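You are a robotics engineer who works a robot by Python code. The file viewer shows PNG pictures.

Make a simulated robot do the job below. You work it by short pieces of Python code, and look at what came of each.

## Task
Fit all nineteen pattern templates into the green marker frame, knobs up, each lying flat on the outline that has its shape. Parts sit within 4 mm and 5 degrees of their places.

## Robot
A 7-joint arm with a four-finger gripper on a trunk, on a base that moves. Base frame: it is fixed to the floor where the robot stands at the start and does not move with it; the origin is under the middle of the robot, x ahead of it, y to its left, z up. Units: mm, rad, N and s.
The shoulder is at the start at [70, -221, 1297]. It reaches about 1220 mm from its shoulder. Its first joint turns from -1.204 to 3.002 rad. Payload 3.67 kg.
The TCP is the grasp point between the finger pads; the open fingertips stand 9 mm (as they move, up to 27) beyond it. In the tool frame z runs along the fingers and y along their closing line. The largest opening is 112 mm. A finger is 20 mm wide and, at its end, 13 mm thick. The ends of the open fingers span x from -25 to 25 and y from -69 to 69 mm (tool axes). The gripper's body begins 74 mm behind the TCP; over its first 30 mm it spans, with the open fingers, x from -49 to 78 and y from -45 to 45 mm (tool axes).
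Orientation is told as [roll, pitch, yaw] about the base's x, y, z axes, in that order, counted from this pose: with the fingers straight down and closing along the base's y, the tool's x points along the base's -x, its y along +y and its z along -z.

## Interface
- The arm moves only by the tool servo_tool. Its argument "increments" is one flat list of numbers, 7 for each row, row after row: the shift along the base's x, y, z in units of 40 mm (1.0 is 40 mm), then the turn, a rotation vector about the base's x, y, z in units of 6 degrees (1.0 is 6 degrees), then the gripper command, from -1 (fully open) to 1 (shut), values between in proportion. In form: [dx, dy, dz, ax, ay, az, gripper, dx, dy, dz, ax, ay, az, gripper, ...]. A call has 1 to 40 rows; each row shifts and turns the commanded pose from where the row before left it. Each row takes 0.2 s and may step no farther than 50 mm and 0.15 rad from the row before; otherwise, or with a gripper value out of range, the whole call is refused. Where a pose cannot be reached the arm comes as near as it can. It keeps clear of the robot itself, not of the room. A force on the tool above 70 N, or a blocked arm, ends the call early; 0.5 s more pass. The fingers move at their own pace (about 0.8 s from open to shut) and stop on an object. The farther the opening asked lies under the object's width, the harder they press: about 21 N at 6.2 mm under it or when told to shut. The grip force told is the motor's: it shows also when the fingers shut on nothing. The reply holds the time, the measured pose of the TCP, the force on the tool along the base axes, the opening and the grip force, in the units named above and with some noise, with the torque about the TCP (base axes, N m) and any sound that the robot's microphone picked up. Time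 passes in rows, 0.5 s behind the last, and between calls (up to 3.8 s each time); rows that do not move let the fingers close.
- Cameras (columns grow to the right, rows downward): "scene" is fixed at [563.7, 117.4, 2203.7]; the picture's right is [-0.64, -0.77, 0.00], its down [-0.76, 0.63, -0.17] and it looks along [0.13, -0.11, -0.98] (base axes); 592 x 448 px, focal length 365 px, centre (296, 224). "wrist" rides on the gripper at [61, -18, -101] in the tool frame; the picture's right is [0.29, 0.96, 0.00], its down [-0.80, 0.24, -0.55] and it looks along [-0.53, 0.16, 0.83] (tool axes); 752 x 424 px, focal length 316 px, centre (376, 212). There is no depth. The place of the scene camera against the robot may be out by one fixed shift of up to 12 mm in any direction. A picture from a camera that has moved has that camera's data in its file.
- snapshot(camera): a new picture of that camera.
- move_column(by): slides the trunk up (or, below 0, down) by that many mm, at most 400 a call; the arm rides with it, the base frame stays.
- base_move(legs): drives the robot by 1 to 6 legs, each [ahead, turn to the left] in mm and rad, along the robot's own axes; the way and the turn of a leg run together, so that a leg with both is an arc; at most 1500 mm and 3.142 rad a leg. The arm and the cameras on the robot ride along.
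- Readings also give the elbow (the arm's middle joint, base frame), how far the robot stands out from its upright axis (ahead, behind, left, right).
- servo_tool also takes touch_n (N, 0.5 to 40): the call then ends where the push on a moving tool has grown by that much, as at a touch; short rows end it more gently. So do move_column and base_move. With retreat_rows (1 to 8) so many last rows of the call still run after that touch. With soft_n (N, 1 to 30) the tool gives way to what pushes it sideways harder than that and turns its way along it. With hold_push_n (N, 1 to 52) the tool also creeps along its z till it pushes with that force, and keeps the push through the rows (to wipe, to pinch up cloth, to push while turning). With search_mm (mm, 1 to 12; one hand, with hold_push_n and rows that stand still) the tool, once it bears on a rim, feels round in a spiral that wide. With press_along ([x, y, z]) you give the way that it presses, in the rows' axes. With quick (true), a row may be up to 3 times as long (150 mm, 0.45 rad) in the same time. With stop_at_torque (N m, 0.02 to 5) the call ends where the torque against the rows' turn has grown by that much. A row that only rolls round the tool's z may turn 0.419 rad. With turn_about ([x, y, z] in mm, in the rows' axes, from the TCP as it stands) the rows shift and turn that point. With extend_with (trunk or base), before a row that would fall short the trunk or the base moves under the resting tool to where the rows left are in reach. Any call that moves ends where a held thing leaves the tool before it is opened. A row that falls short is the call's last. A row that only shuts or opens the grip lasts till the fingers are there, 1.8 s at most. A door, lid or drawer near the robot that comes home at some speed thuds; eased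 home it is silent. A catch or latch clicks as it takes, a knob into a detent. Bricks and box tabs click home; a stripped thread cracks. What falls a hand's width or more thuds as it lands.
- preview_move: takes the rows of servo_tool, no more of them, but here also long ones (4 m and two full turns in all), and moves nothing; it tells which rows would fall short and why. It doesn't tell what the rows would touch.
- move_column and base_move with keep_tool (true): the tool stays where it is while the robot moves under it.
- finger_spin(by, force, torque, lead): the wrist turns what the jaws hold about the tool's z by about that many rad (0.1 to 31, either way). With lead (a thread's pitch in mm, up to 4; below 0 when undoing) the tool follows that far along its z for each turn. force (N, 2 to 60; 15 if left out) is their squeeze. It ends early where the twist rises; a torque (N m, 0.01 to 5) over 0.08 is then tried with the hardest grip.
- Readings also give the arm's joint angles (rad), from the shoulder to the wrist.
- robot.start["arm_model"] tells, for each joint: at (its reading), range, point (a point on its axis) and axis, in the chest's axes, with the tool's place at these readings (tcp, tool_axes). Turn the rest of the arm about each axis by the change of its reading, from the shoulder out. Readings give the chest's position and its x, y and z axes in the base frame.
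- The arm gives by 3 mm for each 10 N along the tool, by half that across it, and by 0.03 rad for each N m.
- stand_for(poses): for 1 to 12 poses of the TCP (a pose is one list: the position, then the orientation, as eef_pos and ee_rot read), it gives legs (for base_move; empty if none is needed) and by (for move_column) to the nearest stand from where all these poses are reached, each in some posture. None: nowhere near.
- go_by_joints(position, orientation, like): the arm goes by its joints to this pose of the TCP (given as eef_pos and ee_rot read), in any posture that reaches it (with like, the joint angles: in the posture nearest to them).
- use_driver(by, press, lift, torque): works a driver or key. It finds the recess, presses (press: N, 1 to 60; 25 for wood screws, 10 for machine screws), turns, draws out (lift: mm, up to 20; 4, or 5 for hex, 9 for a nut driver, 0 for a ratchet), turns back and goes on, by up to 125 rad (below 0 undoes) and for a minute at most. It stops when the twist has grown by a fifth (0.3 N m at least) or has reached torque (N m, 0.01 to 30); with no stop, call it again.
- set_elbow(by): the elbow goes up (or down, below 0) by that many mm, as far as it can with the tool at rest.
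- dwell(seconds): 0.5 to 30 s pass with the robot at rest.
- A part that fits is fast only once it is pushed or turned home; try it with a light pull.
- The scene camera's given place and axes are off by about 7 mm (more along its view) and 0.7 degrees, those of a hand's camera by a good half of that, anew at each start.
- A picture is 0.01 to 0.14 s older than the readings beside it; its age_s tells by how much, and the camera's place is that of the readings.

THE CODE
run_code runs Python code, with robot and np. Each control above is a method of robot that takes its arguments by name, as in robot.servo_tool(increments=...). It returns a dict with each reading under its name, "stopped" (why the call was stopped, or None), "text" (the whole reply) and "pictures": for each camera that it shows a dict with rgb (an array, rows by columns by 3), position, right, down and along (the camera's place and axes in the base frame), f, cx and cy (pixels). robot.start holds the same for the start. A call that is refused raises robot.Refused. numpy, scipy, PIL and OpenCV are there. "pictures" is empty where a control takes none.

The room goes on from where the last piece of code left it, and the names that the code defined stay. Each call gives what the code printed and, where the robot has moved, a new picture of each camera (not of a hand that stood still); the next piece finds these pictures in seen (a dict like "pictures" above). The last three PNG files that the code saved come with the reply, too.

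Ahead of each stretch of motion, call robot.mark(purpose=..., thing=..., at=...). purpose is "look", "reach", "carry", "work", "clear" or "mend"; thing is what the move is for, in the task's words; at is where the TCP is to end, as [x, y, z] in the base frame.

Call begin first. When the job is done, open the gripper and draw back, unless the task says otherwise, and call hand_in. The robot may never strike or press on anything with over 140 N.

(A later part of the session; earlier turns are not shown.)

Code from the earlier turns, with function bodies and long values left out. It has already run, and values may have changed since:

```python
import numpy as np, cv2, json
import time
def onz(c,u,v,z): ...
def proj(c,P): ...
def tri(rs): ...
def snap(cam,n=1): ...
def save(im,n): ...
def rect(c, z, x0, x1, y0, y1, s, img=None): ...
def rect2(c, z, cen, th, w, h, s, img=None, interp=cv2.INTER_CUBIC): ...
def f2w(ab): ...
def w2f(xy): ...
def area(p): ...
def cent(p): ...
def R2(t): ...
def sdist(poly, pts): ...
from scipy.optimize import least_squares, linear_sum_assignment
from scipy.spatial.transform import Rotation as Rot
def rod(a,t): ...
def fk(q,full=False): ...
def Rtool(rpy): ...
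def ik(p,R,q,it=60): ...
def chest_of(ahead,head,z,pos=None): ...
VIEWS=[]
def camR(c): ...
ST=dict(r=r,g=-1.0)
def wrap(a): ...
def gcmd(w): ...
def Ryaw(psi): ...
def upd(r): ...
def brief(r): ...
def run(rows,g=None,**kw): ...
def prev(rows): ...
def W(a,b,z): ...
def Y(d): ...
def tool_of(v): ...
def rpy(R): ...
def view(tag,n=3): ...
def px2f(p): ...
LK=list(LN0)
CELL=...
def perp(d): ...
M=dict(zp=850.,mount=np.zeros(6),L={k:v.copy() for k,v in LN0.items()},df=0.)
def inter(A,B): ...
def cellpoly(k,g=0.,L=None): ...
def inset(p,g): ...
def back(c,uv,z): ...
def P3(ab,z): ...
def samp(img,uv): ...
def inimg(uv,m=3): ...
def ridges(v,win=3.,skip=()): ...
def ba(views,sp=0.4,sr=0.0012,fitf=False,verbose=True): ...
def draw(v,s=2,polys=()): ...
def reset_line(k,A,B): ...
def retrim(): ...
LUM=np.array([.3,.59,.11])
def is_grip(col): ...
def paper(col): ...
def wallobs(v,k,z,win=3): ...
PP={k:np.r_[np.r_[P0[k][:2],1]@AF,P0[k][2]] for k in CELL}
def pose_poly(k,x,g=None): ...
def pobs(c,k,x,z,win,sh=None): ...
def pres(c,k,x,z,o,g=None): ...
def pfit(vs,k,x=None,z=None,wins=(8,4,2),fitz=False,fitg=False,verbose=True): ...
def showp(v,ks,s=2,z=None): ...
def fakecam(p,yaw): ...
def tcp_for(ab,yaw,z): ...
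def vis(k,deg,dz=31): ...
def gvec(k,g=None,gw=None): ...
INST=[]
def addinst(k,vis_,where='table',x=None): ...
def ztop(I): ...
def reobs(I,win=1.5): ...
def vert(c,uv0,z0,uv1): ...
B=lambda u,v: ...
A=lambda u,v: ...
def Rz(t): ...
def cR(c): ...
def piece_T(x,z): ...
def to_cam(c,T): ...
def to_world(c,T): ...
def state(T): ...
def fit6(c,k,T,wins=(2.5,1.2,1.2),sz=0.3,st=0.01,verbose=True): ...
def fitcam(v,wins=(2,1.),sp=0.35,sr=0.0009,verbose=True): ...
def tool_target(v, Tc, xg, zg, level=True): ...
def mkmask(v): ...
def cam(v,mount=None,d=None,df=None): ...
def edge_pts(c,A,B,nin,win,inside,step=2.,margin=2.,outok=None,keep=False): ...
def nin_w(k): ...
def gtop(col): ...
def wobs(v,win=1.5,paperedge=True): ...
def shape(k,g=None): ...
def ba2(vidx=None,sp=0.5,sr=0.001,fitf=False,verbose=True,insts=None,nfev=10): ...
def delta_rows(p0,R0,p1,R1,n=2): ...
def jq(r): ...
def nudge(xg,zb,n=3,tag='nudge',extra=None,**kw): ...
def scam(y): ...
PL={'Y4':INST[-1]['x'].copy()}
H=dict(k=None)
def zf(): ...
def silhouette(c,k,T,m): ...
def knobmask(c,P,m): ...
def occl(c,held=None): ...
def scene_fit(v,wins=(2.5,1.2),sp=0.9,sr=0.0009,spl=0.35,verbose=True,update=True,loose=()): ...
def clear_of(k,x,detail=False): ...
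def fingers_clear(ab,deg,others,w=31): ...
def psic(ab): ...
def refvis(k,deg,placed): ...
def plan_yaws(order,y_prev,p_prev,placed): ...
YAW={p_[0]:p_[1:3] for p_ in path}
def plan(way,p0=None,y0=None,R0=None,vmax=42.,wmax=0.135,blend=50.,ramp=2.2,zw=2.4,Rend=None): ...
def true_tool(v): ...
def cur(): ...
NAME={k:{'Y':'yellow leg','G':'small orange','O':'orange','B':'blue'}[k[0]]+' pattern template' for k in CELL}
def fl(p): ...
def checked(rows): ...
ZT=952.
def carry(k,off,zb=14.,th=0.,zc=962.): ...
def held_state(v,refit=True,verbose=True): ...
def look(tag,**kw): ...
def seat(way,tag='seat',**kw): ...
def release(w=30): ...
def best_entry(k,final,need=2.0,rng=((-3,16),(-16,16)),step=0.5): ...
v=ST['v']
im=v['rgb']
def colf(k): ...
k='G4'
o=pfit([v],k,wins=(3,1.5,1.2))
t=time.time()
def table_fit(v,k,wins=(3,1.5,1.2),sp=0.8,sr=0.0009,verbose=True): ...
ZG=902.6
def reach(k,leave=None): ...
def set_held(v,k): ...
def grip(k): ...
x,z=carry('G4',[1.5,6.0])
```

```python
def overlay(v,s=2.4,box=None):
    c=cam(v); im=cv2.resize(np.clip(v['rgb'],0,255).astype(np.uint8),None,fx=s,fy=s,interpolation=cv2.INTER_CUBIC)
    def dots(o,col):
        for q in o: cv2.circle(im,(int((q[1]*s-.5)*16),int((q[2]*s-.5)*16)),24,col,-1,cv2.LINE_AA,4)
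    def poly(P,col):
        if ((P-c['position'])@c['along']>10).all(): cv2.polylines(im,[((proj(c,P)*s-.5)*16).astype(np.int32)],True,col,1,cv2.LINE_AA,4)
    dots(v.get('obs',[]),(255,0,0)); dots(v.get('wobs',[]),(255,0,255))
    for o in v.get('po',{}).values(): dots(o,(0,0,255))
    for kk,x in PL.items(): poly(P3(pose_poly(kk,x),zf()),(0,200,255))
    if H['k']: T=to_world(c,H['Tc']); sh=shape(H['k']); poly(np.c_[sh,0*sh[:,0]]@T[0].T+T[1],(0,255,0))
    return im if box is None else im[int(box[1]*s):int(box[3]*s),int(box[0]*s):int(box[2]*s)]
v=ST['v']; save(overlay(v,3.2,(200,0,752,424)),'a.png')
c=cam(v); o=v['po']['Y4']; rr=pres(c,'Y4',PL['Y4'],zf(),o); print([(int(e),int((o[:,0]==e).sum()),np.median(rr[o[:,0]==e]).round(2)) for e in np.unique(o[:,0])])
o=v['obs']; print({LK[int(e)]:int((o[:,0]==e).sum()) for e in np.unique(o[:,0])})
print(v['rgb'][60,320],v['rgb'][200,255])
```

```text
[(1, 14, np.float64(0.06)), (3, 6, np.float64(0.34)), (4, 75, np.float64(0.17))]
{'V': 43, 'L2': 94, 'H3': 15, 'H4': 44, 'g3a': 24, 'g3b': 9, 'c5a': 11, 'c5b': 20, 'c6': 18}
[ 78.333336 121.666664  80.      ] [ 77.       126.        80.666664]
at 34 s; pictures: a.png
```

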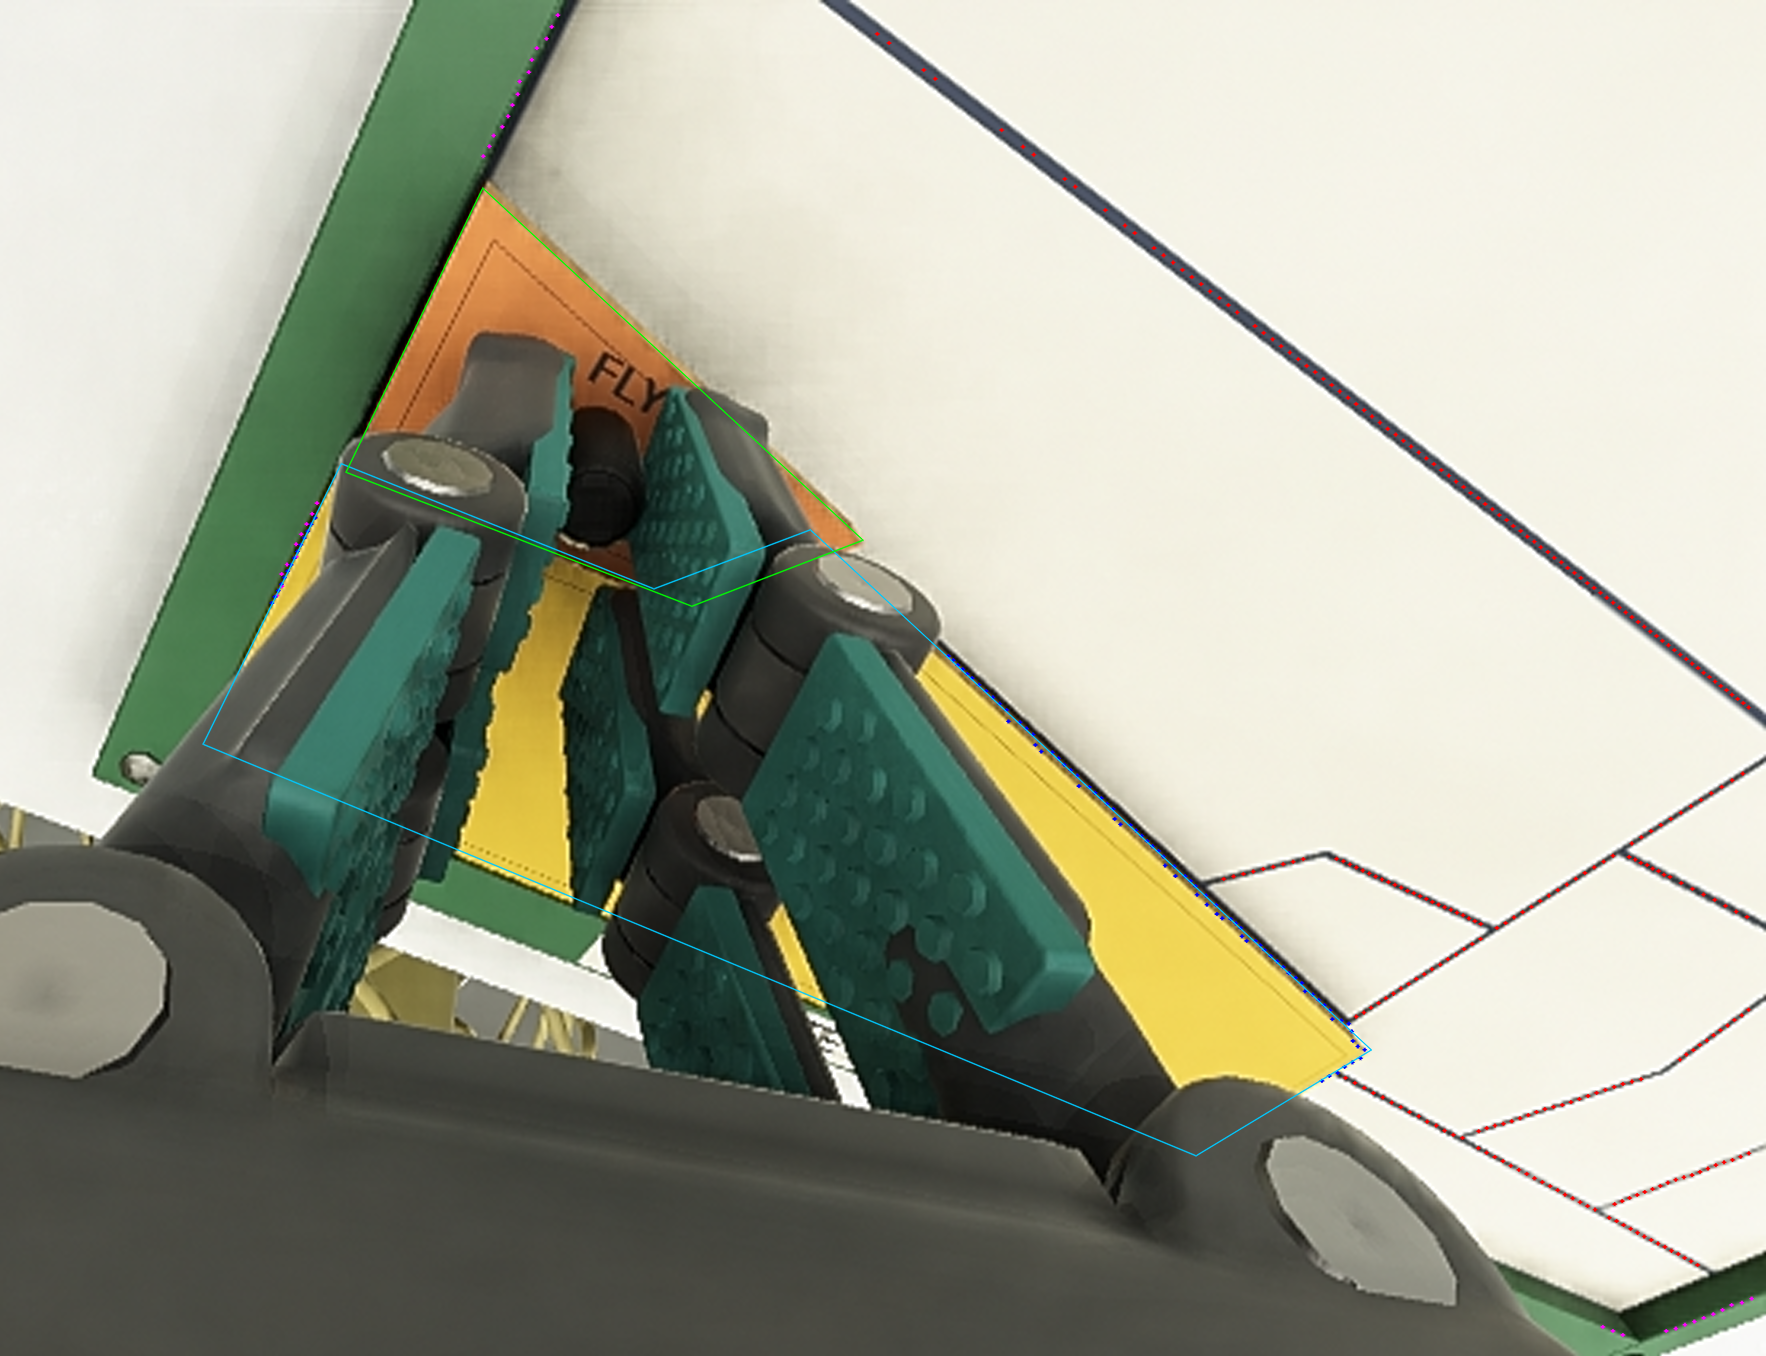

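```python
def seam_pts(c,A,B,nin,win,inside,step=2.,margin=1.5):
    im=c['rgb']; l=np.linalg.norm(B-A); ts=np.arange(margin,l-margin,0.5)/l
    if len(ts)==0: return np.zeros((0,3))
    P=A+ts[:,None]*(B-A); dep=(P-c['position'])@c['along']
    uv=proj(c,P); t2=proj(c,P+(B-A)/l)-uv; n2=proj(c,P-nin)-uv
    nn=np.stack([-t2[:,1],t2[:,0]],1); nn/=np.linalg.norm(nn,axis=1)[:,None]; sc=(n2*nn).sum(1); nn*=np.sign(sc)[:,None]; sc=np.abs(sc)
    ok=inimg(uv,5)&(dep>20)&(sc>0.95); m=c.get('mask')
    if m is not None: ok[ok]=~m[uv[ok,1].astype(int),uv[ok,0].astype(int)]
    out=[];last=None
    for i in np.where(ok)[0]:
        if last is not None and np.linalg.norm(uv[i]-last)<step: continue
        last=uv[i]; w=win*sc[i]; k0=7
        s=np.arange(-w-1.75,w+1.76,0.25); pts=uv[i]+s[:,None]*nn[i]
        if not inimg(pts[[0,-1]],0.5).all(): continue
        col=samp(im,pts); pr=col@LUM; ins=inside(col); j=np.arange(k0,len(s)-k0)
        lo,hi=pr[j-k0],pr[j+k0]; dpt=(np.minimum(lo,hi)-pr[j])/np.maximum(lo,1)
        good=ins[j-k0]&ins[j+k0]&(np.abs(lo-hi)<0.13*lo)&(dpt>0.045)&(dpt<0.5)
        if not good.any(): continue
        jj=j[np.argmax(np.where(good,dpt,-1))]; seg=pr[jj-k0:jj+k0+1]; bg=np.linspace(seg[0],seg[-1],len(seg)); df=bg-seg; wt=np.clip(df-0.3*df.max(),0,None)
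        out.append((*(uv[i]+(wt*s[jj-k0:jj+k0+1]).sum()/wt.sum()*nn[i]),sc[i]))
    return np.array(out).reshape(-1,3)
def sobs(c,k,T,win,so):
    sh=inset(shape(k),so); P=np.c_[sh,0*sh[:,0]]@T[0].T+T[1]; out=[]
    for i in range(len(sh)):
        n=perp(sh[(i+1)%len(sh)]-sh[i]); out+=[(i,*q) for q in seam_pts(c,P[i],P[(i+1)%len(sh)],T[0]@np.r_[n,0],win,colf(k))]
    return np.array(out).reshape(-1,4)
iG=[i for i,vv in enumerate(VIEWS) if vv['tag']=='G4_down'][0]
for vv,kk,x0,z in [(VIEWS[3],'Y4',INST[6]['x'],M['zt']),(VIEWS[4],'Y4',INST[6]['x'],M['zt']),(VIEWS[11],'Y4',INST[7]['x'],zf()),(VIEWS[iG],'B5',PP['B5'],M['zt']),(VIEWS[iG],'G4',PP['G4'],M['zt']),(VIEWS[3],'G4',INST[0]['x'],M['zt'])]:
    x,z,g=pfit([vv],kk,x=x0,z=z,wins=(3,1.5,1.2),verbose=False); c=cam(vv); o=sobs(c,kk,piece_T(x,z),1.2,3.); rr=pres(c,kk,x,z,o)
    print(vv['tag'],kk,[(int(e),int((o[:,0]==e).sum()),float(np.median(rr[o[:,0]==e]).round(2)),float(np.std(rr[o[:,0]==e]).round(2))) for e in np.unique(o[:,0])])
```

```text
Y4_hover Y4 [(0, 28, -3.7, 0.17), (1, 49, -3.44, 0.05), (2, 260, -3.67, 0.08), (3, 40, -3.42, 0.05), (4, 58, -3.61, 0.17), (5, 12, -3.78, 0.11)]
Y4_down Y4 [(0, 41, -3.7, 0.13), (1, 55, -3.44, 0.03), (2, 260, -3.7, 0.05), (3, 43, -3.43, 0.03), (4, 97, -3.63, 0.14), (5, 8, -3.74, 0.08)]
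Y4_left Y4 [(0, 28, -3.62, 0.15), (1, 37, -3.6, 0.03), (2, 174, -3.74, 0.11), (3, 28, -3.51, 0.03), (4, 58, -3.49, 0.16), (5, 11, -3.66, 0.09)]
G4_down B5 [(0, 66, -3.92, 0.12), (1, 30, -3.8, 0.07), (2, 21, -3.72, 0.08), (3, 26, -3.98, 0.21), (4, 36, -3.93, 0.08)]
G4_down G4 [(0, 32, -3.66, 0.19), (1, 10, -3.63, 0.04), (2, 18, -3.64, 0.09)]
Y4_hover G4 [(0, 3, -3.5, 0.06), (2, 11, -3.58, 0.12), (3, 4, -3.61, 0.08)]
at 34 s; pictures: none, as the robot has not moved
```

```python
v=ST['v']
def prof(v,p,n): 
    s=np.arange(-5,6,1.); n=np.array(n)/np.linalg.norm(n); print(samp(v['rgb'],np.array(p)+s[:,None]*n).round().astype(int).tolist())
prof(v,(545,255),(0.68,-0.73)); prof(v,(370,75),(0.68,-0.73)); prof(v,(385,88),(0.68,-0.73))
vv=VIEWS[iG]; prof(vv,(165,230),(1,0)); prof(vv,(90,173),(0,-1)); prof(vv,(90,301),(0,1))
save(np.hstack([cv2.resize(v['rgb'][235:275,525:565],None,fx=16,fy=16,interpolation=cv2.INTER_NEAREST),cv2.resize(v['rgb'][52:92,340:380],None,fx=16,fy=16,interpolation=cv2.INTER_NEAREST)]),'a.png')
```

```text
[[228, 199, 73], [231, 202, 76], [240, 212, 84], [239, 211, 83], [238, 210, 82], [242, 215, 94], [223, 195, 95], [155, 128, 60], [128, 108, 71], [65, 55, 41], [57, 53, 48]]
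[[226, 148, 81], [226, 149, 82], [221, 146, 80], [214, 147, 83], [191, 139, 80], [170, 134, 82], [165, 142, 101], [177, 165, 136], [184, 177, 154], [183, 178, 157], [186, 182, 160]]
[[215, 138, 74], [214, 137, 73], [211, 141, 78], [203, 147, 86], [193, 153, 97], [184, 158, 112], [189, 175, 141], [190, 183, 158], [190, 185, 163], [187, 183, 161], [184, 179, 158]]
[[110, 154, 182], [110, 154, 181], [117, 155, 180], [118, 142, 156], [92, 95, 91], [80, 66, 47], [89, 69, 41], [88, 67, 38], [85, 65, 37], [82, 63, 37], [72, 56, 33]]
[[122, 159, 181], [108, 128, 138], [78, 78, 71], [74, 61, 41], [77, 60, 35], [78, 60, 34], [76, 58, 33], [75, 58, 33], [68, 54, 33], [69, 59, 44], [75, 70, 60]]
[[119, 167, 193], [118, 165, 192], [114, 160, 187], [117, 163, 189], [123, 165, 189], [139, 171, 187], [186, 202, 207], [216, 220, 216], [215, 215, 207], [216, 215, 206], [216, 215, 206]]
at 34 s; pictures: a.png
```

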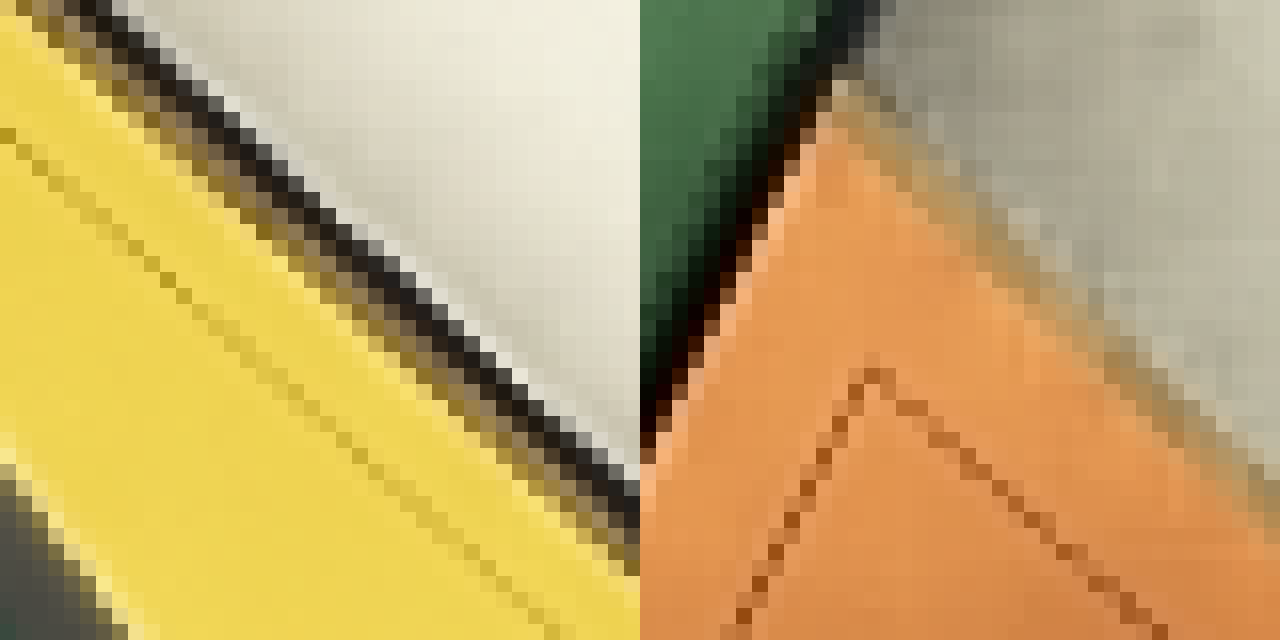

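```python
SO={k:3.65 for k in CELL}
def colf2(k):
    f=colf(k); ch=2 if k[0]=='B' else 0
    def g(col):
        ref=np.median(col[:12,ch]); return f(col)&(col[:,ch]>0.86*ref)
    return g
def obs3(c,k,T,win,sh=None,seam=True,split=False):
    sh=shape(k) if sh is None else sh; P=np.c_[sh,0*sh[:,0]]@T[0].T+T[1]; out=[]; N=[]
    for i in range(len(sh)):
        j=(i+1)%len(sh); n=T[0]@np.r_[perp(sh[j]-sh[i]),0]; N.append(n)
        o=edge_pts(c,P[i],P[j],n,win,colf2(k),margin=min(max(2.,win*.7),5),outok=lambda oc:not is_grip(oc).any())
        out+=[(i,q[0],q[1],q[2]*0.8) for q in o]
    out=np.array(out).reshape(-1,4); s=np.zeros((0,4))
    if seam and win<2.6:
        s=sobs(c,k,T,min(win,1.6),SO[k])
        if len(s):
            d=c['along']+c['right']*((s[:,1:2]-c['cx'])/c['f'])+c['down']*((s[:,2:3]-c['cy'])/c['f']); nz=T[0][:,2]
            Q=c['position']+d*(((T[1]-c['position'])@nz)/(d@nz))[:,None]-SO[k]*np.array(N)[s[:,0].astype(int)]
            s[:,1:3]=proj(c,Q); s[:,3]*=1.2
    return (out,s) if split else np.vstack([out,s])
def pobs(c,k,x,z,win,sh=None): return obs3(c,k,piece_T(x,z),win,None if sh is None else shape(k,sh))
def fit6(c,k,T,wins=(2.5,1.2,1.0),sz=0.3,st=0.01,verbose=True):
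    sh=shape(k); Rp,tp=T; R0_,t0_=T
    E=np.roll(sh,-1,0)-sh; N=np.stack([E[:,1],-E[:,0]],1); N/=np.linalg.norm(N,axis=1)[:,None]
    for win in wins:
        o=obs3(c,k,(Rp,tp),win); ii=o[:,0].astype(int)
        d=c['along']+c['right']*((o[:,1:2]-c['cx'])/c['f'])+c['down']*((o[:,2:3]-c['cy'])/c['f'])
        def mk(y): return R0_@Rot.from_rotvec(y[3:]*1e-2).as_matrix(),t0_+y[:3]
        def rs(y):
            R,t=mk(y); dl=d@R; ol=(c['position']-t)@R; q=ol+dl*(-ol[2]/dl[:,2:3])
            return ((q[:,:2]-sh[ii])*N[ii]).sum(1)
        def res(y):
            rr=rs(y)*o[:,3]/0.8; rr=rr/(1+(rr/(0.5*win))**2)**.25
            return np.r_[rr,y[:2]/1,y[2]/sz,y[3:5]*1e-2/st,y[5]/2]
        s=least_squares(res,np.zeros(6)); Rp,tp=mk(s.x)
    rr=rs(s.x)
    if verbose: print(' inhand',k,'shift',s.x[:3].round(2),'rot mrad',(s.x[3:]*10).round(1),'edges',[(int((ii==i).sum()),float(np.median(rr[ii==i]).round(2)) if (ii==i).any() else None) for i in range(len(sh))],'mad',np.median(np.abs(rr)).round(2))
    return Rp,tp
def seamcheck(v,k,x,z):
    c=cam(v); e,s=obs3(c,k,piece_T(x,z),1.2,split=True); re,rs=pres(c,k,x,z,e),pres(c,k,x,z,s)
    d=[(int(i),round(float(np.median(re[e[:,0]==i])-np.median(rs[s[:,0]==i])),2)) for i in np.unique(s[:,0]) if (e[:,0]==i).sum()>5 and (s[:,0]==i).sum()>5]
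    print('  seam-edge',k,d); return d
seamcheck(VIEWS[iG],'B5',PP['B5'],M['zt']); seamcheck(VIEWS[iG],'G4',PP['G4'],M['zt']); seamcheck(VIEWS[4],'Y4',INST[6]['x'],M['zt'])
PL['Y4']=INST[7]['x'].copy(); Hs=dict(H); H['k']=None; set_held(VIEWS[iG+1],'G4')
VIEWS.pop(); x,z=look('over')
save(overlay(ST['v'],3.2,(200,0,752,424)),'a.png')
```

```text
seam-edge B5 [(0, 0.1), (1, -0.13), (2, -0.12), (3, -0.02), (4, 0.05)]
  seam-edge G4 [(0, -0.02), (1, 0.0), (2, -0.06)]
  seam-edge Y4 [(0, -0.03), (1, -0.2), (2, 0.02), (3, -0.21), (4, -0.04), (5, 0.03)]
 cam d [-0.41 -0.01  0.94 -0.2  -0.34  0.02] Y3(0.1,0.5,-2|n13 e0.06) G4(0.1,0.4,1|n98 e0.04) B5(0.3,0.5,-1|n331 e0.08)
   G4 edges [(49, 0.0), (48, 0.01), (0, None), (1, 0.03)]
G4_over tcp [664.73 224.86 922.44] rpy [ 0.0032 -0.0062 -2.5356]
 inhand G4 shift [0.06 0.04 0.01] rot mrad [ 0.1 -0.1  3.5] edges [(50, 0.01), (48, 0.01), (0, None), (1, 0.32)] mad 0.06
 cam d [ 1.18  1.46 -0.39  1.62  0.1  -0.77] lines 281 0.03 walls {'WL': (24, 0.06), 'WR': (10, -0.36), 'WB': (3, 0.34)}
 placed Y4(-0.7,0.4,-5|n168 e0.06)
 HELD G4 off [0.17 8.12] mrad 7.4 height 15.97 tilt [  1.4 -10.3] clear {'WL': 0.89, 'Y4': 4.44}
at 34 s; pictures: a.png
```

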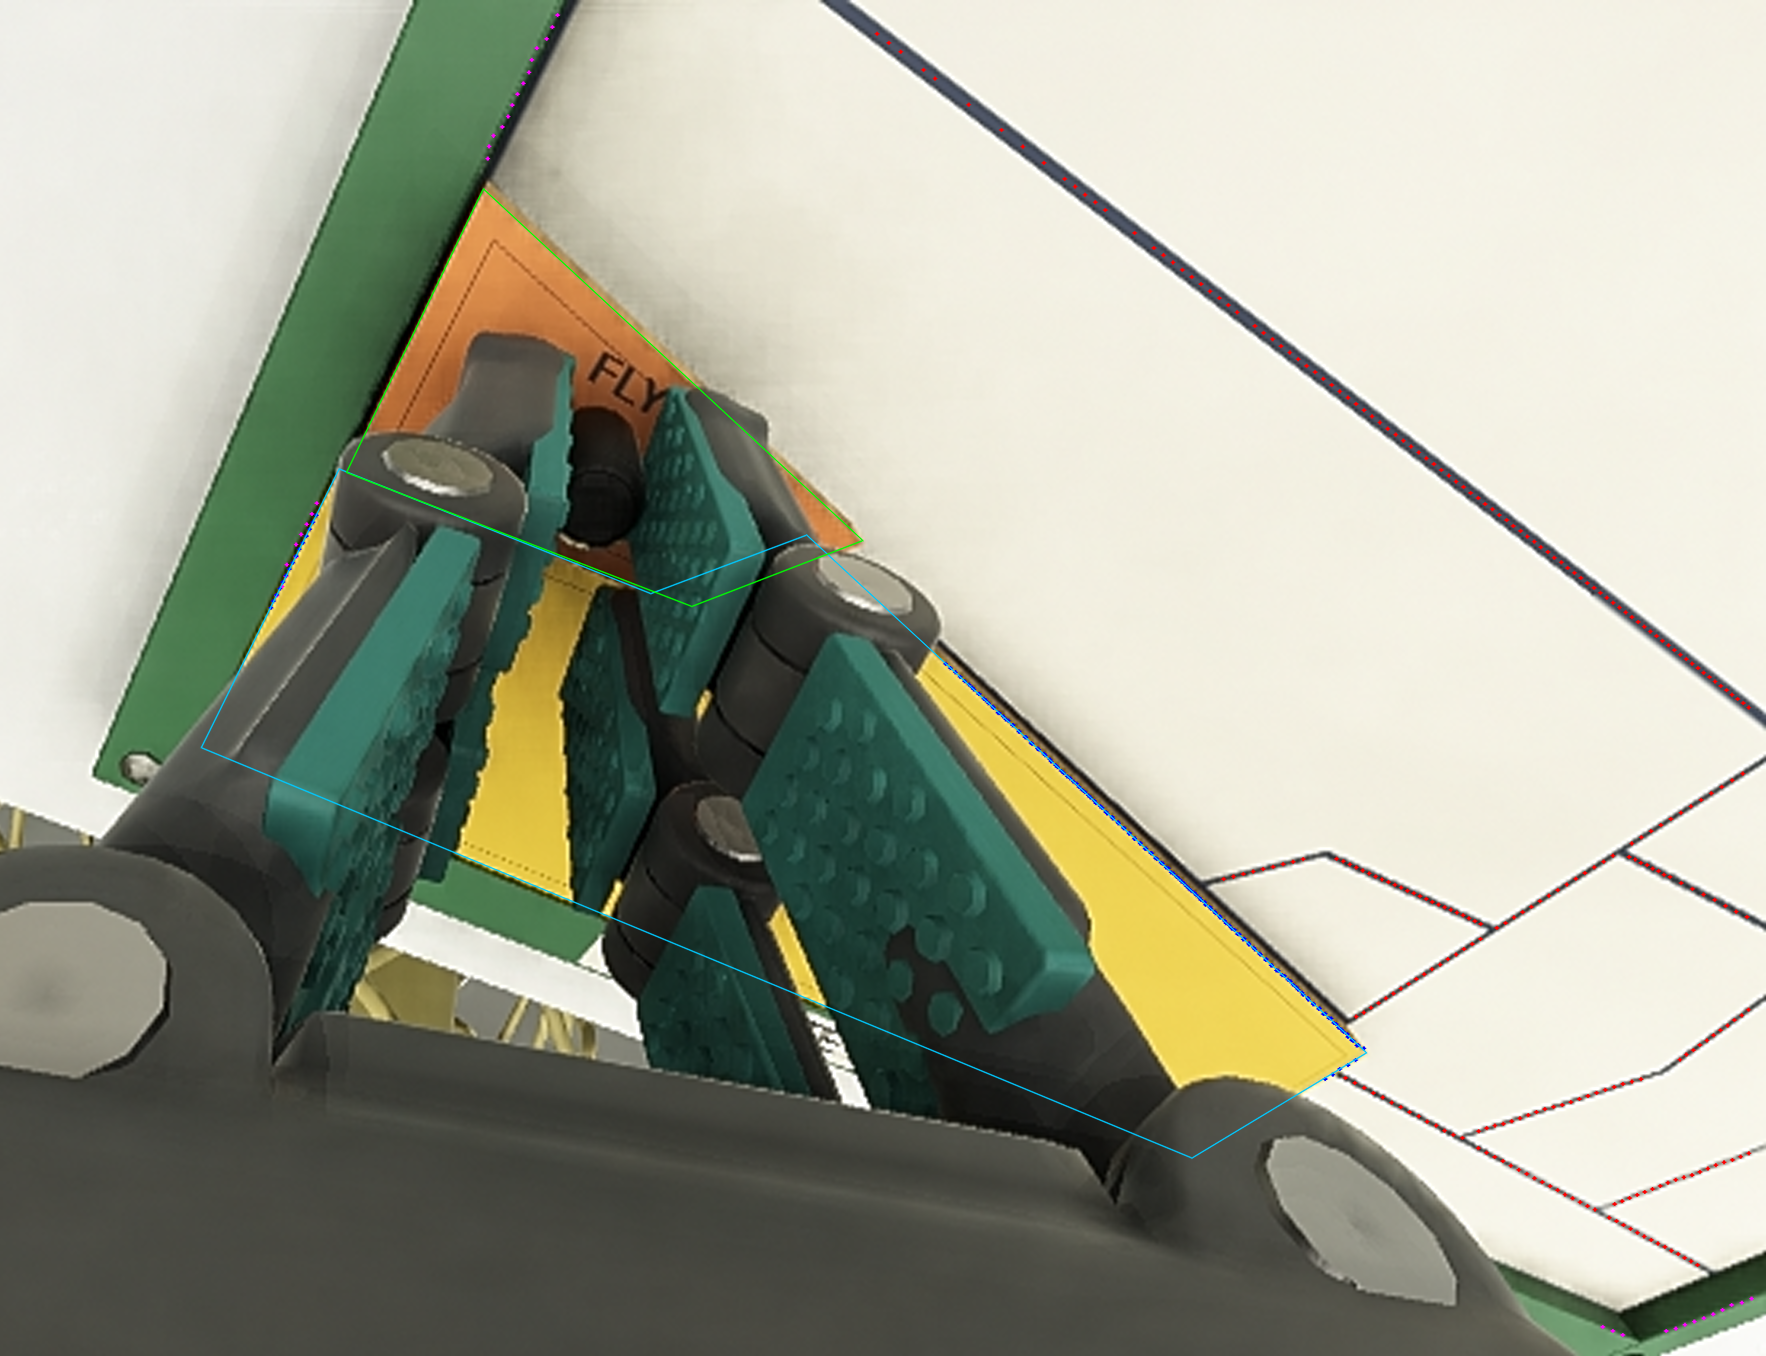

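```python
x,z=seat([(1.6,6.0,10.5,1),(1.6,6.0,2.5,2)],'low')
if z<6 and min(clear_of('G4',x,True).values())>-0.2:
    x,z=seat([(-0.5,-0.4,1.5,3),(-0.5,-0.4,-0.7,1)])
```

```text
t 34.6 pos [664.0, 223.7, 905.2] f [-219.6  -78.2] rot [-0.003, 0.009, -2.549] F [0.2, -0.5, -0.1] open 13.2 14.9 q [1.71 0.54 0.77 2.25 1.15 0.94 1.87] elb [935.6, -45.3, 1421.8] chz 1383.2 stop None
    ["joints allow a turn about the tool's z of: [1.222, -5.934]"]
G4_low tcp [663.72 224.25 906.1 ] rpy [-1.7000e-03  7.8000e-03 -2.5475e+00]
 inhand G4 shift [-0.02 -0.02  0.  ] rot mrad [-0.  -0.3 -1.7] edges [(49, -0.01), (48, 0.01), (0, None), (1, 0.12)] mad 0.04
 cam d [ 0.79 -0.78  0.74  0.12  0.11 -1.65] lines 174 0.05 walls {'WL': (56, -0.06)}
 placed Y4(-0.6,0.4,-5|n188 e0.05)
 HELD G4 off [2.29 6.16] mrad -7.1 height 0.9 tilt [-4.8  1.6] clear {'WL': 3.02, 'Y4': 1.55}
 want [  1.43  -2.12 -13.47  -7.38] err [ 0.69  0.16 -1.6  -7.07] F(a,b,z) [ 0.5  0.  -0.1]
t 35.7 pos [655.6, 224.2, 905.0] f [-223.1  -85.9] rot [0.005, 0.01, -2.541] F [0.5, 0.9, 0.2] open 13.2 15.1 q [1.71 0.52 0.77 2.26 1.14 0.95 1.89] elb [935.5, -34.8, 1418.5] chz 1383.2 stop None
    ["joints allow a turn about the tool's z of: [1.222, -5.76]"]
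G4_seat tcp [654.63 223.38 905.38] rpy [ 0.0045  0.0116 -2.5407]
 inhand G4 shift [0.02 0.   0.01] rot mrad [ 0.  -0.3  0.6] edges [(51, -0.0), (48, 0.01), (0, None), (1, 0.2)] mad 0.04
 cam d [ 1.84  0.44  0.99 -0.5  -0.32  0.08] lines 140 0.05 walls {'WL': (19, 0.06)}
 placed Y4(-0.7,-0.2,-1|n204 e0.06)
 HELD G4 off [-0.85 -1.06] mrad 2.1 height 0.5 tilt [1.3 6.9] clear {'WL': -0.02, 'Y4': -0.39}
 want [-2.79 -6.56 -1.6   7.07] err [-0.35 -0.66  1.2   2.06] F(a,b,z) [-0.7  0.8  0.2]
at 36 s; pictures: scene, wrist
```

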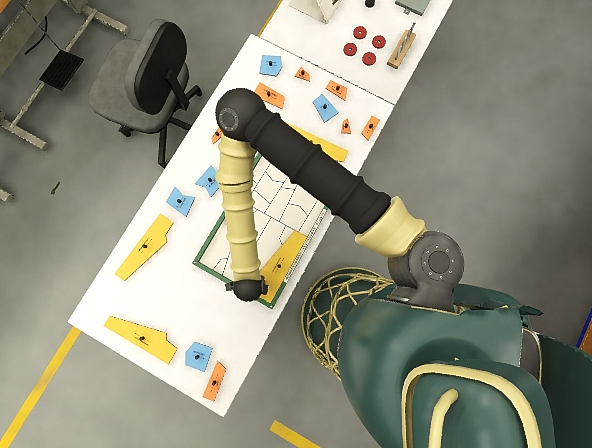

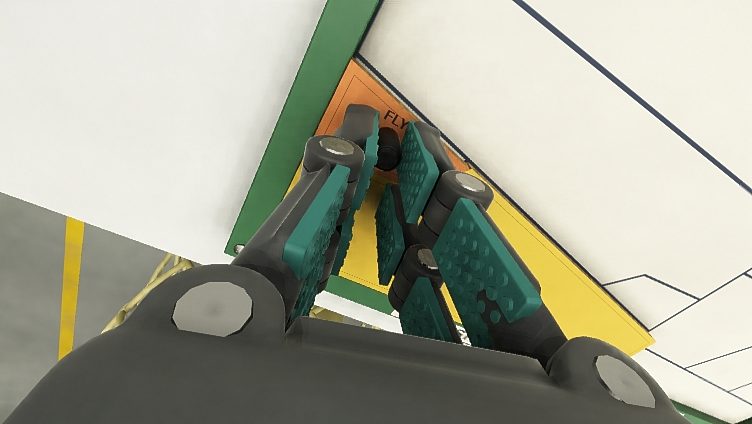

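```python
release()
k='Y1'; reach(k); grip(k); seamcheck(ST['v'],k,PP[k],M['zt'])
x,z=carry(k,[2.0,-2.0])
```

```text
t 36.5 pos [655.8, 223.7, 904.8] f [-222.5  -85.8] rot [0.005, 0.01, -2.541] F [0.1, -0.8, -0.4] open 30.0 0.1 q [1.71 0.52 0.77 2.26 1.14 0.95 1.89] elb [934.0, -34.1, 1420.6] chz 1383.2 stop None
    ['mean force: [-0.11, 0.11, -0.18]', "joints allow a turn about the tool's z of: [1.222, -5.76]"]
t 40.7 pos [771.9, 626.1, 899.9] f [-556.1  167.3] rot [0.002, 0.0, -1.504] F [-1.6, 0.1, 0.6] open 30.0 0.1 q [1.54 0.02 1.03 1.16 1.77 1.07 0.13] elb [816.4, 205.3, 1347.1] chz 1383.7 stop None
    ["joints allow a turn about the tool's z of: [2.967, -3.142]"]
Y1_down tcp [772.24 626.43 901.68] rpy [ 1.000e-03 -2.600e-03 -1.503e+00]
 cam d [-0.1   0.11 -0.36  0.05 -0.44  0.11] Y1(0.2,0.4,0|n862 e0.07) Y3(0.3,-1.3,4|n83 e0.12) B3(-0.0,1.1,-2|n192 e0.07)
   Y1 edges [(436, 0.01), (101, 0.0), (76, -0.03), (8, -0.31), (201, -0.06), (40, 0.04)]
 knob in tool [15.6  0.9 32. ]
t 41.5 pos [772.4, 626.6, 900.9] f [-556.4  168. ] rot [0.002, 0.0, -1.504] F [0.4, 0.0, 0.1] open 12.9 17.1 q [1.54 0.02 1.03 1.17 1.76 1.07 0.13] elb [816.4, 205.3, 1347.1] chz 1383.7 stop None
    ['mean force: [0.07, 0.11, 0.22]', "joints allow a turn about the tool's z of: [2.967, -3.142]"]
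Y1_grip tcp [772.62 626.96 900.3 ] rpy [ 1.5000e-03 -2.7000e-03 -1.5009e+00]
 cam d [-0.27 -0.55  0.6   0.14 -0.56 -0.14] Y1(-0.8,-0.3,2|n842 e0.07) Y3(-0.5,1.1,-1|n84 e0.11) B3(-0.2,0.9,2|n191 e0.08)
   Y1 edges [(436, 0.0), (102, 0.0), (75, -0.05), (27, -0.25), (163, -0.04), (39, 0.02)]
  seam-edge Y1 [(0, 0.05), (1, -0.23), (2, -0.12), (3, 0.02), (4, -0.14), (5, -0.21)]
t 46.2 pos [852.4, 200.9, 922.3] f [-130.5   89.4] rot [-0.002, -0.006, -3.079] F [-0.6, 0.0, -0.8] open 12.9 16.9 q [1.83 0.74 0.7  2.01 1.44 0.86 1.84] elb [938.0, -151.7, 1458.4] chz 1386.3 stop None
    ["joints allow a turn about the tool's z of: [1.222, -4.712]"]
Y1_over tcp [852.16 202.43 921.63] rpy [-1.0000e-03 -5.7000e-03 -3.0802e+00]
 inhand Y1 shift [ 0.05 -0.08  0.02] rot mrad [ 2.9  0.8 -0.1] edges [(436, 0.0), (102, 0.02), (72, -0.04), (28, -0.18), (164, -0.02), (39, -0.01)] mad 0.07
 cam d [ 1.66 -0.41  1.17  0.23  0.21  1.22] lines 332 0.06 walls {'WL': (22, 0.21), 'WT': (190, -0.04), 'WB': (24, 0.44)}
 placed 
 HELD Y1 off [ 2.14 -2.81] mrad 0.5 height 15.99 tilt [-5.   0.8] clear {'WL': 3.0, 'WT': 3.61}
at 46 s; pictures: scene, wrist
```

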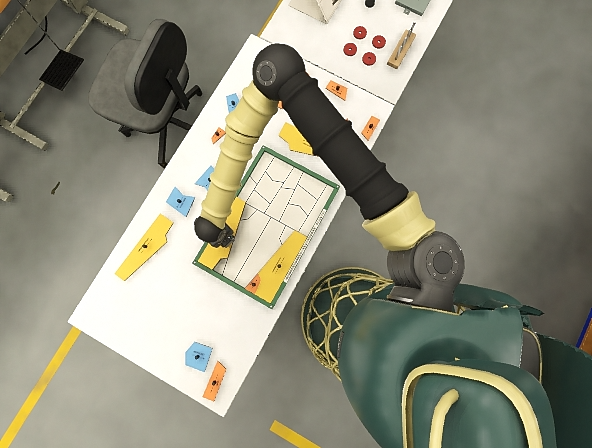

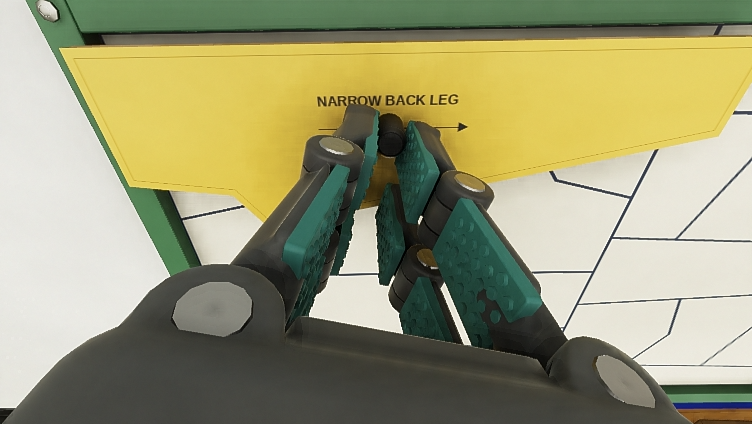

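```python
x,z=seat([(1.6,-1.8,10.5,1),(1.2,-1.4,4,2)],'low')
if z<6.5 and min(clear_of(k,x,True).values())>-0.3:
    x,z=seat([(-0.6,1.0,1.0,2),(-0.6,1.0,-0.8,1)])
```

```text
t 47.2 pos [855.6, 205.6, 908.5] f [-133.7   94. ] rot [0.006, 0.001, -3.078] F [-0.6, -0.8, 0.0] open 12.9 16.8 q [1.81 0.72 0.7  2.   1.43 0.85 1.85] elb [938.8, -141.9, 1453.3] chz 1386.3 stop None
    ["joints allow a turn about the tool's z of: [1.222, -4.887]"]
Y1_low tcp [854.62 204.57 909.64] rpy [ 5.3000e-03 -7.0000e-04 -3.0793e+00]
 inhand Y1 shift [-0.    0.02  0.  ] rot mrad [ 0.1 -0.2 -0. ] edges [(433, 0.0), (102, 0.03), (71, -0.07), (27, -0.19), (165, -0.02), (39, -0.01)] mad 0.07
 cam d [ 0.96 -0.23  0.71  0.74  0.37  0.36] lines 318 0.05 walls {'WL': (24, 0.03), 'WB': (18, 0.38)}
 placed 
 HELD Y1 off [ 0.81 -0.24] mrad 0.6 height 3.61 tilt [2.2 3.8] clear {'WL': 1.66, 'WT': 1.03}
 want [ -0.94   1.41 -11.99  -0.49] err [-0.39  1.16 -0.39  0.57] F(a,b,z) [ 0.5 -0.8  0. ]
t 48.1 pos [854.7, 206.9, 905.0] f [-135.2   93.7] rot [0.006, 0.003, -3.079] F [1.3, -2.4, 2.9] open 12.9 16.8 q [1.8  0.71 0.7  1.99 1.42 0.85 1.85] elb [937.2, -136.4, 1452.8] chz 1386.4 stop None
    ["joints allow a turn about the tool's z of: [1.222, -4.712]"]
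Y1_seat tcp [853.06 204.49 904.97] rpy [ 4.2000e-03  1.7000e-03 -3.0791e+00]
 inhand Y1 shift [-0.02 -0.01  0.01] rot mrad [-1.7  4.   1.2] edges [(436, 0.01), (102, 0.02), (69, -0.03), (27, -0.19), (163, 0.01), (41, -0.02)] mad 0.07
 cam d [ 2.54  1.44  1.92 -0.23  0.11 -0.1 ] lines 314 0.05 walls {'WL': (24, 0.03), 'WB': (16, 0.93)}
 placed 
 HELD Y1 off [-0.64  0.41] mrad 1.5 height 0.21 tilt [-1.1  4.7] clear {'WL': 0.19, 'WT': 0.25}
 want [-1.41  1.24 -4.41 -0.57] err [-0.04 -0.59  1.01  1.48] F(a,b,z) [2.7 0.3 2.9]
at 48 s; pictures: scene, wrist
```

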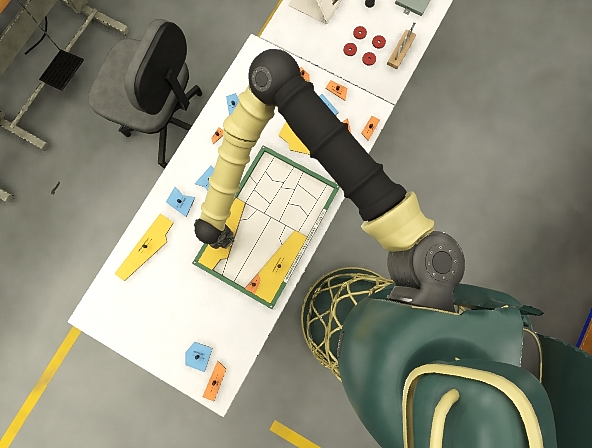

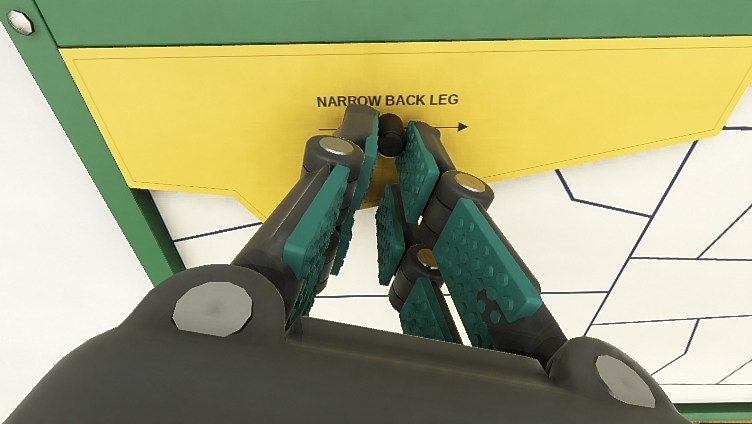

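```python
_view=view
def view(tag,n=3):
    v=_view(tag,n); p,R=tool_of(v); e=np.array(ST['r']['eef_pos'])+[0.5,-0.2,1.3]
    v['raw']=v['position'].copy(); v['position']=v['position']+0.6*(e-p); return v
release()
k='G1'; ent,cl=best_entry(k,(-0.5,0.5),rng=((-2,4),(-9,1))); print(ent,cl)
reach(k); save(showp(ST['v'],[k],2),'a.png')
```

```text
t 49.2 pos [855.6, 206.3, 904.7] f [-134.4   94.3] rot [0.006, 0.001, -3.079] F [0.2, -0.3, -0.4] open 30.5 0.1 q [1.8  0.71 0.7  1.99 1.43 0.85 1.85] elb [939.6, -136.9, 1451.4] chz 1386.3 stop None
    ['mean force: [0.28, -0.34, -0.35]', "joints allow a turn about the tool's z of: [1.222, -4.712]"]
[ 1.5 -5.5] 2.239902542441368
t 54.0 pos [895.3, -421.2, 902.0] f [465.4 -94.6] rot [0.0, -0.006, -2.602] F [-0.2, 0.2, 0.5] open 30.5 0.0 q [1.96 2.22 0.87 1.98 1.2  1.33 0.01] elb [481.4, -631.6, 1252.8] chz 1386.1 stop None
    ["joints allow a turn about the tool's z of: [3.142, -3.142]"]
G1_down tcp [ 892.96 -421.35  902.63] rpy [-3.0000e-04 -7.1000e-03 -2.6005e+00]
 cam d [ 1.68  1.42  0.23  0.67 -0.28  0.04] G1(1.4,-0.6,-10|n73 e0.09) Y2(-0.2,-2.1,-3|n274 e0.06) O1(1.0,-1.0,10|n113 e0.10) O4(1.3,-2.5,3|n170 e0.06) B6(-1.0,-1.1,-9|n104 e0.03)
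   G1 edges [(43, 0.05), (0, None), (24, -0.02), (6, 0.02)]
 knob in tool [11.1  0.4 33.9]
at 54 s; pictures: scene, wrist, a.png
```

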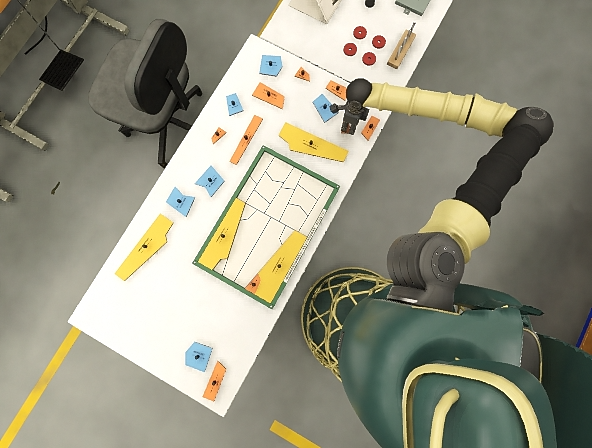

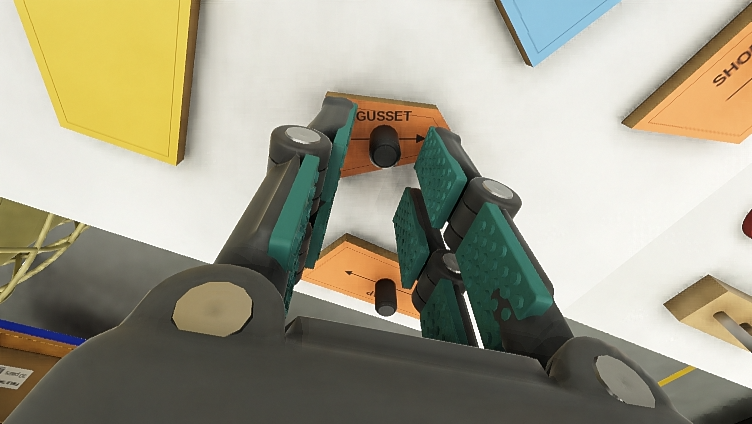

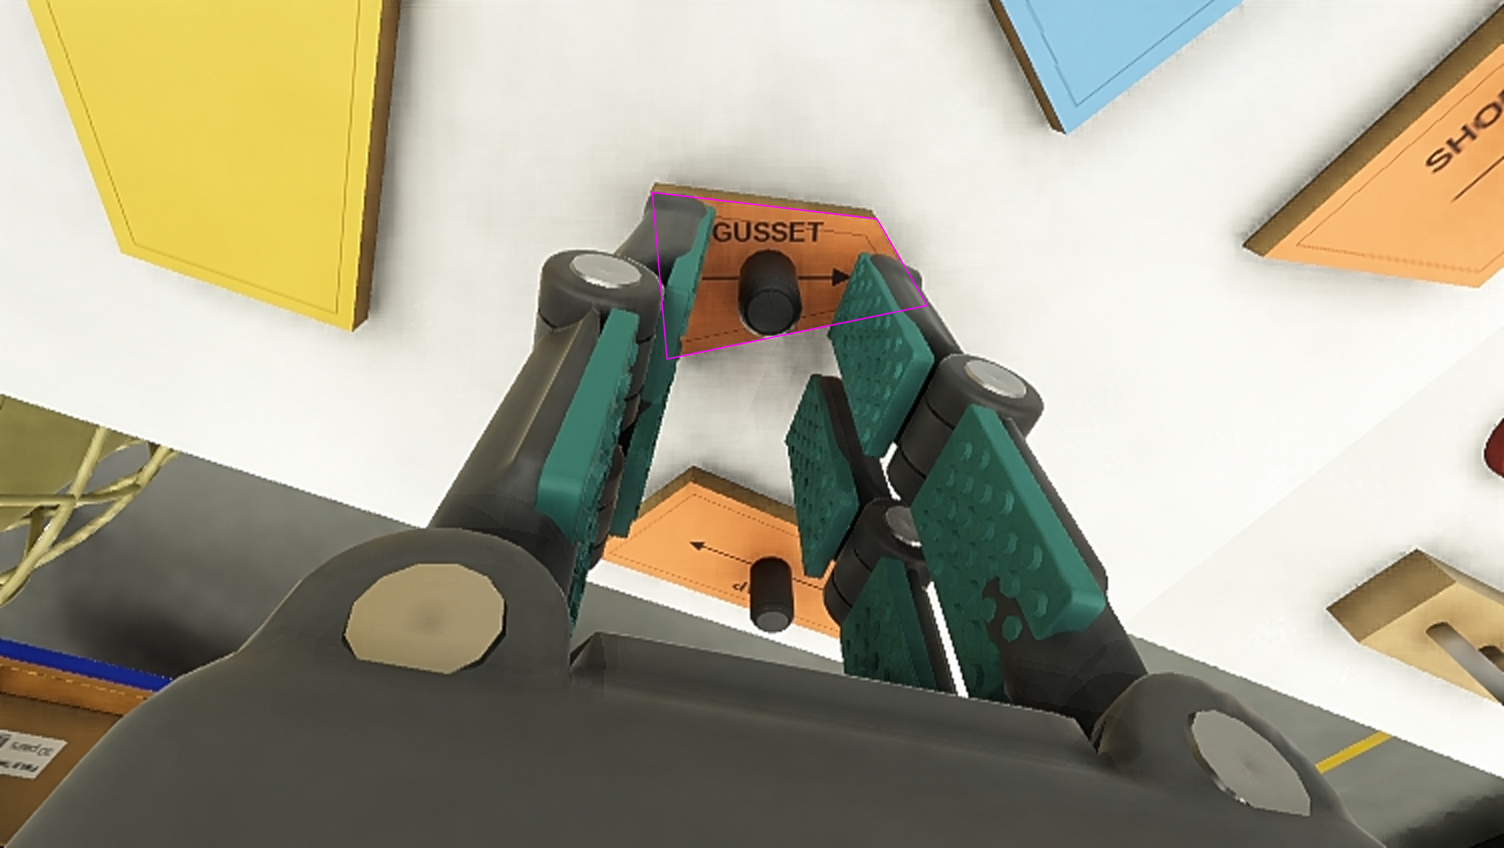

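```python
grip(k); x,z=carry(k,[1.8,-6.0])
```

```text
t 54.5 pos [893.5, -420.0, 900.6] f [463.6 -95.8] rot [0.0, -0.006, -2.602] F [-0.1, -0.4, -0.6] open 13.2 15.3 q [1.96 2.22 0.87 1.98 1.2  1.33 0.01] elb [481.4, -631.6, 1252.8] chz 1386.1 stop None
    ['mean force: [-0.09, 0.2, -0.08]', "joints allow a turn about the tool's z of: [3.142, -3.142]"]
G1_grip tcp [ 892.61 -419.72  901.85] rpy [ 1.1000e-03 -6.9000e-03 -2.6015e+00]
 cam d [1.37 0.32 0.82 1.23 0.56 0.04] G1(-0.9,-1.3,3|n80 e0.12) Y2(-0.1,-1.0,-1|n274 e0.07) O4(0.2,-1.4,-2|n150 e0.07) B6(0.0,-1.2,-1|n106 e0.03)
   G1 edges [(36, -0.06), (17, 0.18), (2, 0.37), (25, 0.1)]
t 59.8 pos [776.2, 275.5, 921.7] f [-227.5   45.1] rot [0.001, -0.007, -3.072] F [1.6, -0.4, 0.5] open 13.2 14.9 q [1.74 0.59 0.82 2.02 1.41 0.92 2.02] elb [936.0, -66.8, 1436.7] chz 1385.9 stop None
    ["joints allow a turn about the tool's z of: [1.047, -5.061]"]
G1_over tcp [775.67 275.4  922.17] rpy [ 1.0000e-03 -9.0000e-03 -3.0702e+00]
 inhand G1 shift [0.22 0.08 0.08] rot mrad [ 0.9 -1.3  0.5] edges [(27, -0.21), (18, 0.14), (2, 0.35), (25, 0.09)] mad 0.17
 cam d [ 0.36  0.34 -0.17 -0.71 -0.02  1.48] lines 167 0.05 walls {'WL': (25, 0.14), 'WB': (16, 0.23)}
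 placed Y4(-0.5,-0.3,-1|n76 e0.16) Y1(-0.7,0.3,1|n351 e0.09)
 HELD G1 off [ 2.93 -7.83] mrad 4.6 height 13.96 tilt [ 2.5 -1.8] clear {'WL': 3.73, 'Y1': 2.19}
at 60 s; pictures: scene, wrist
```

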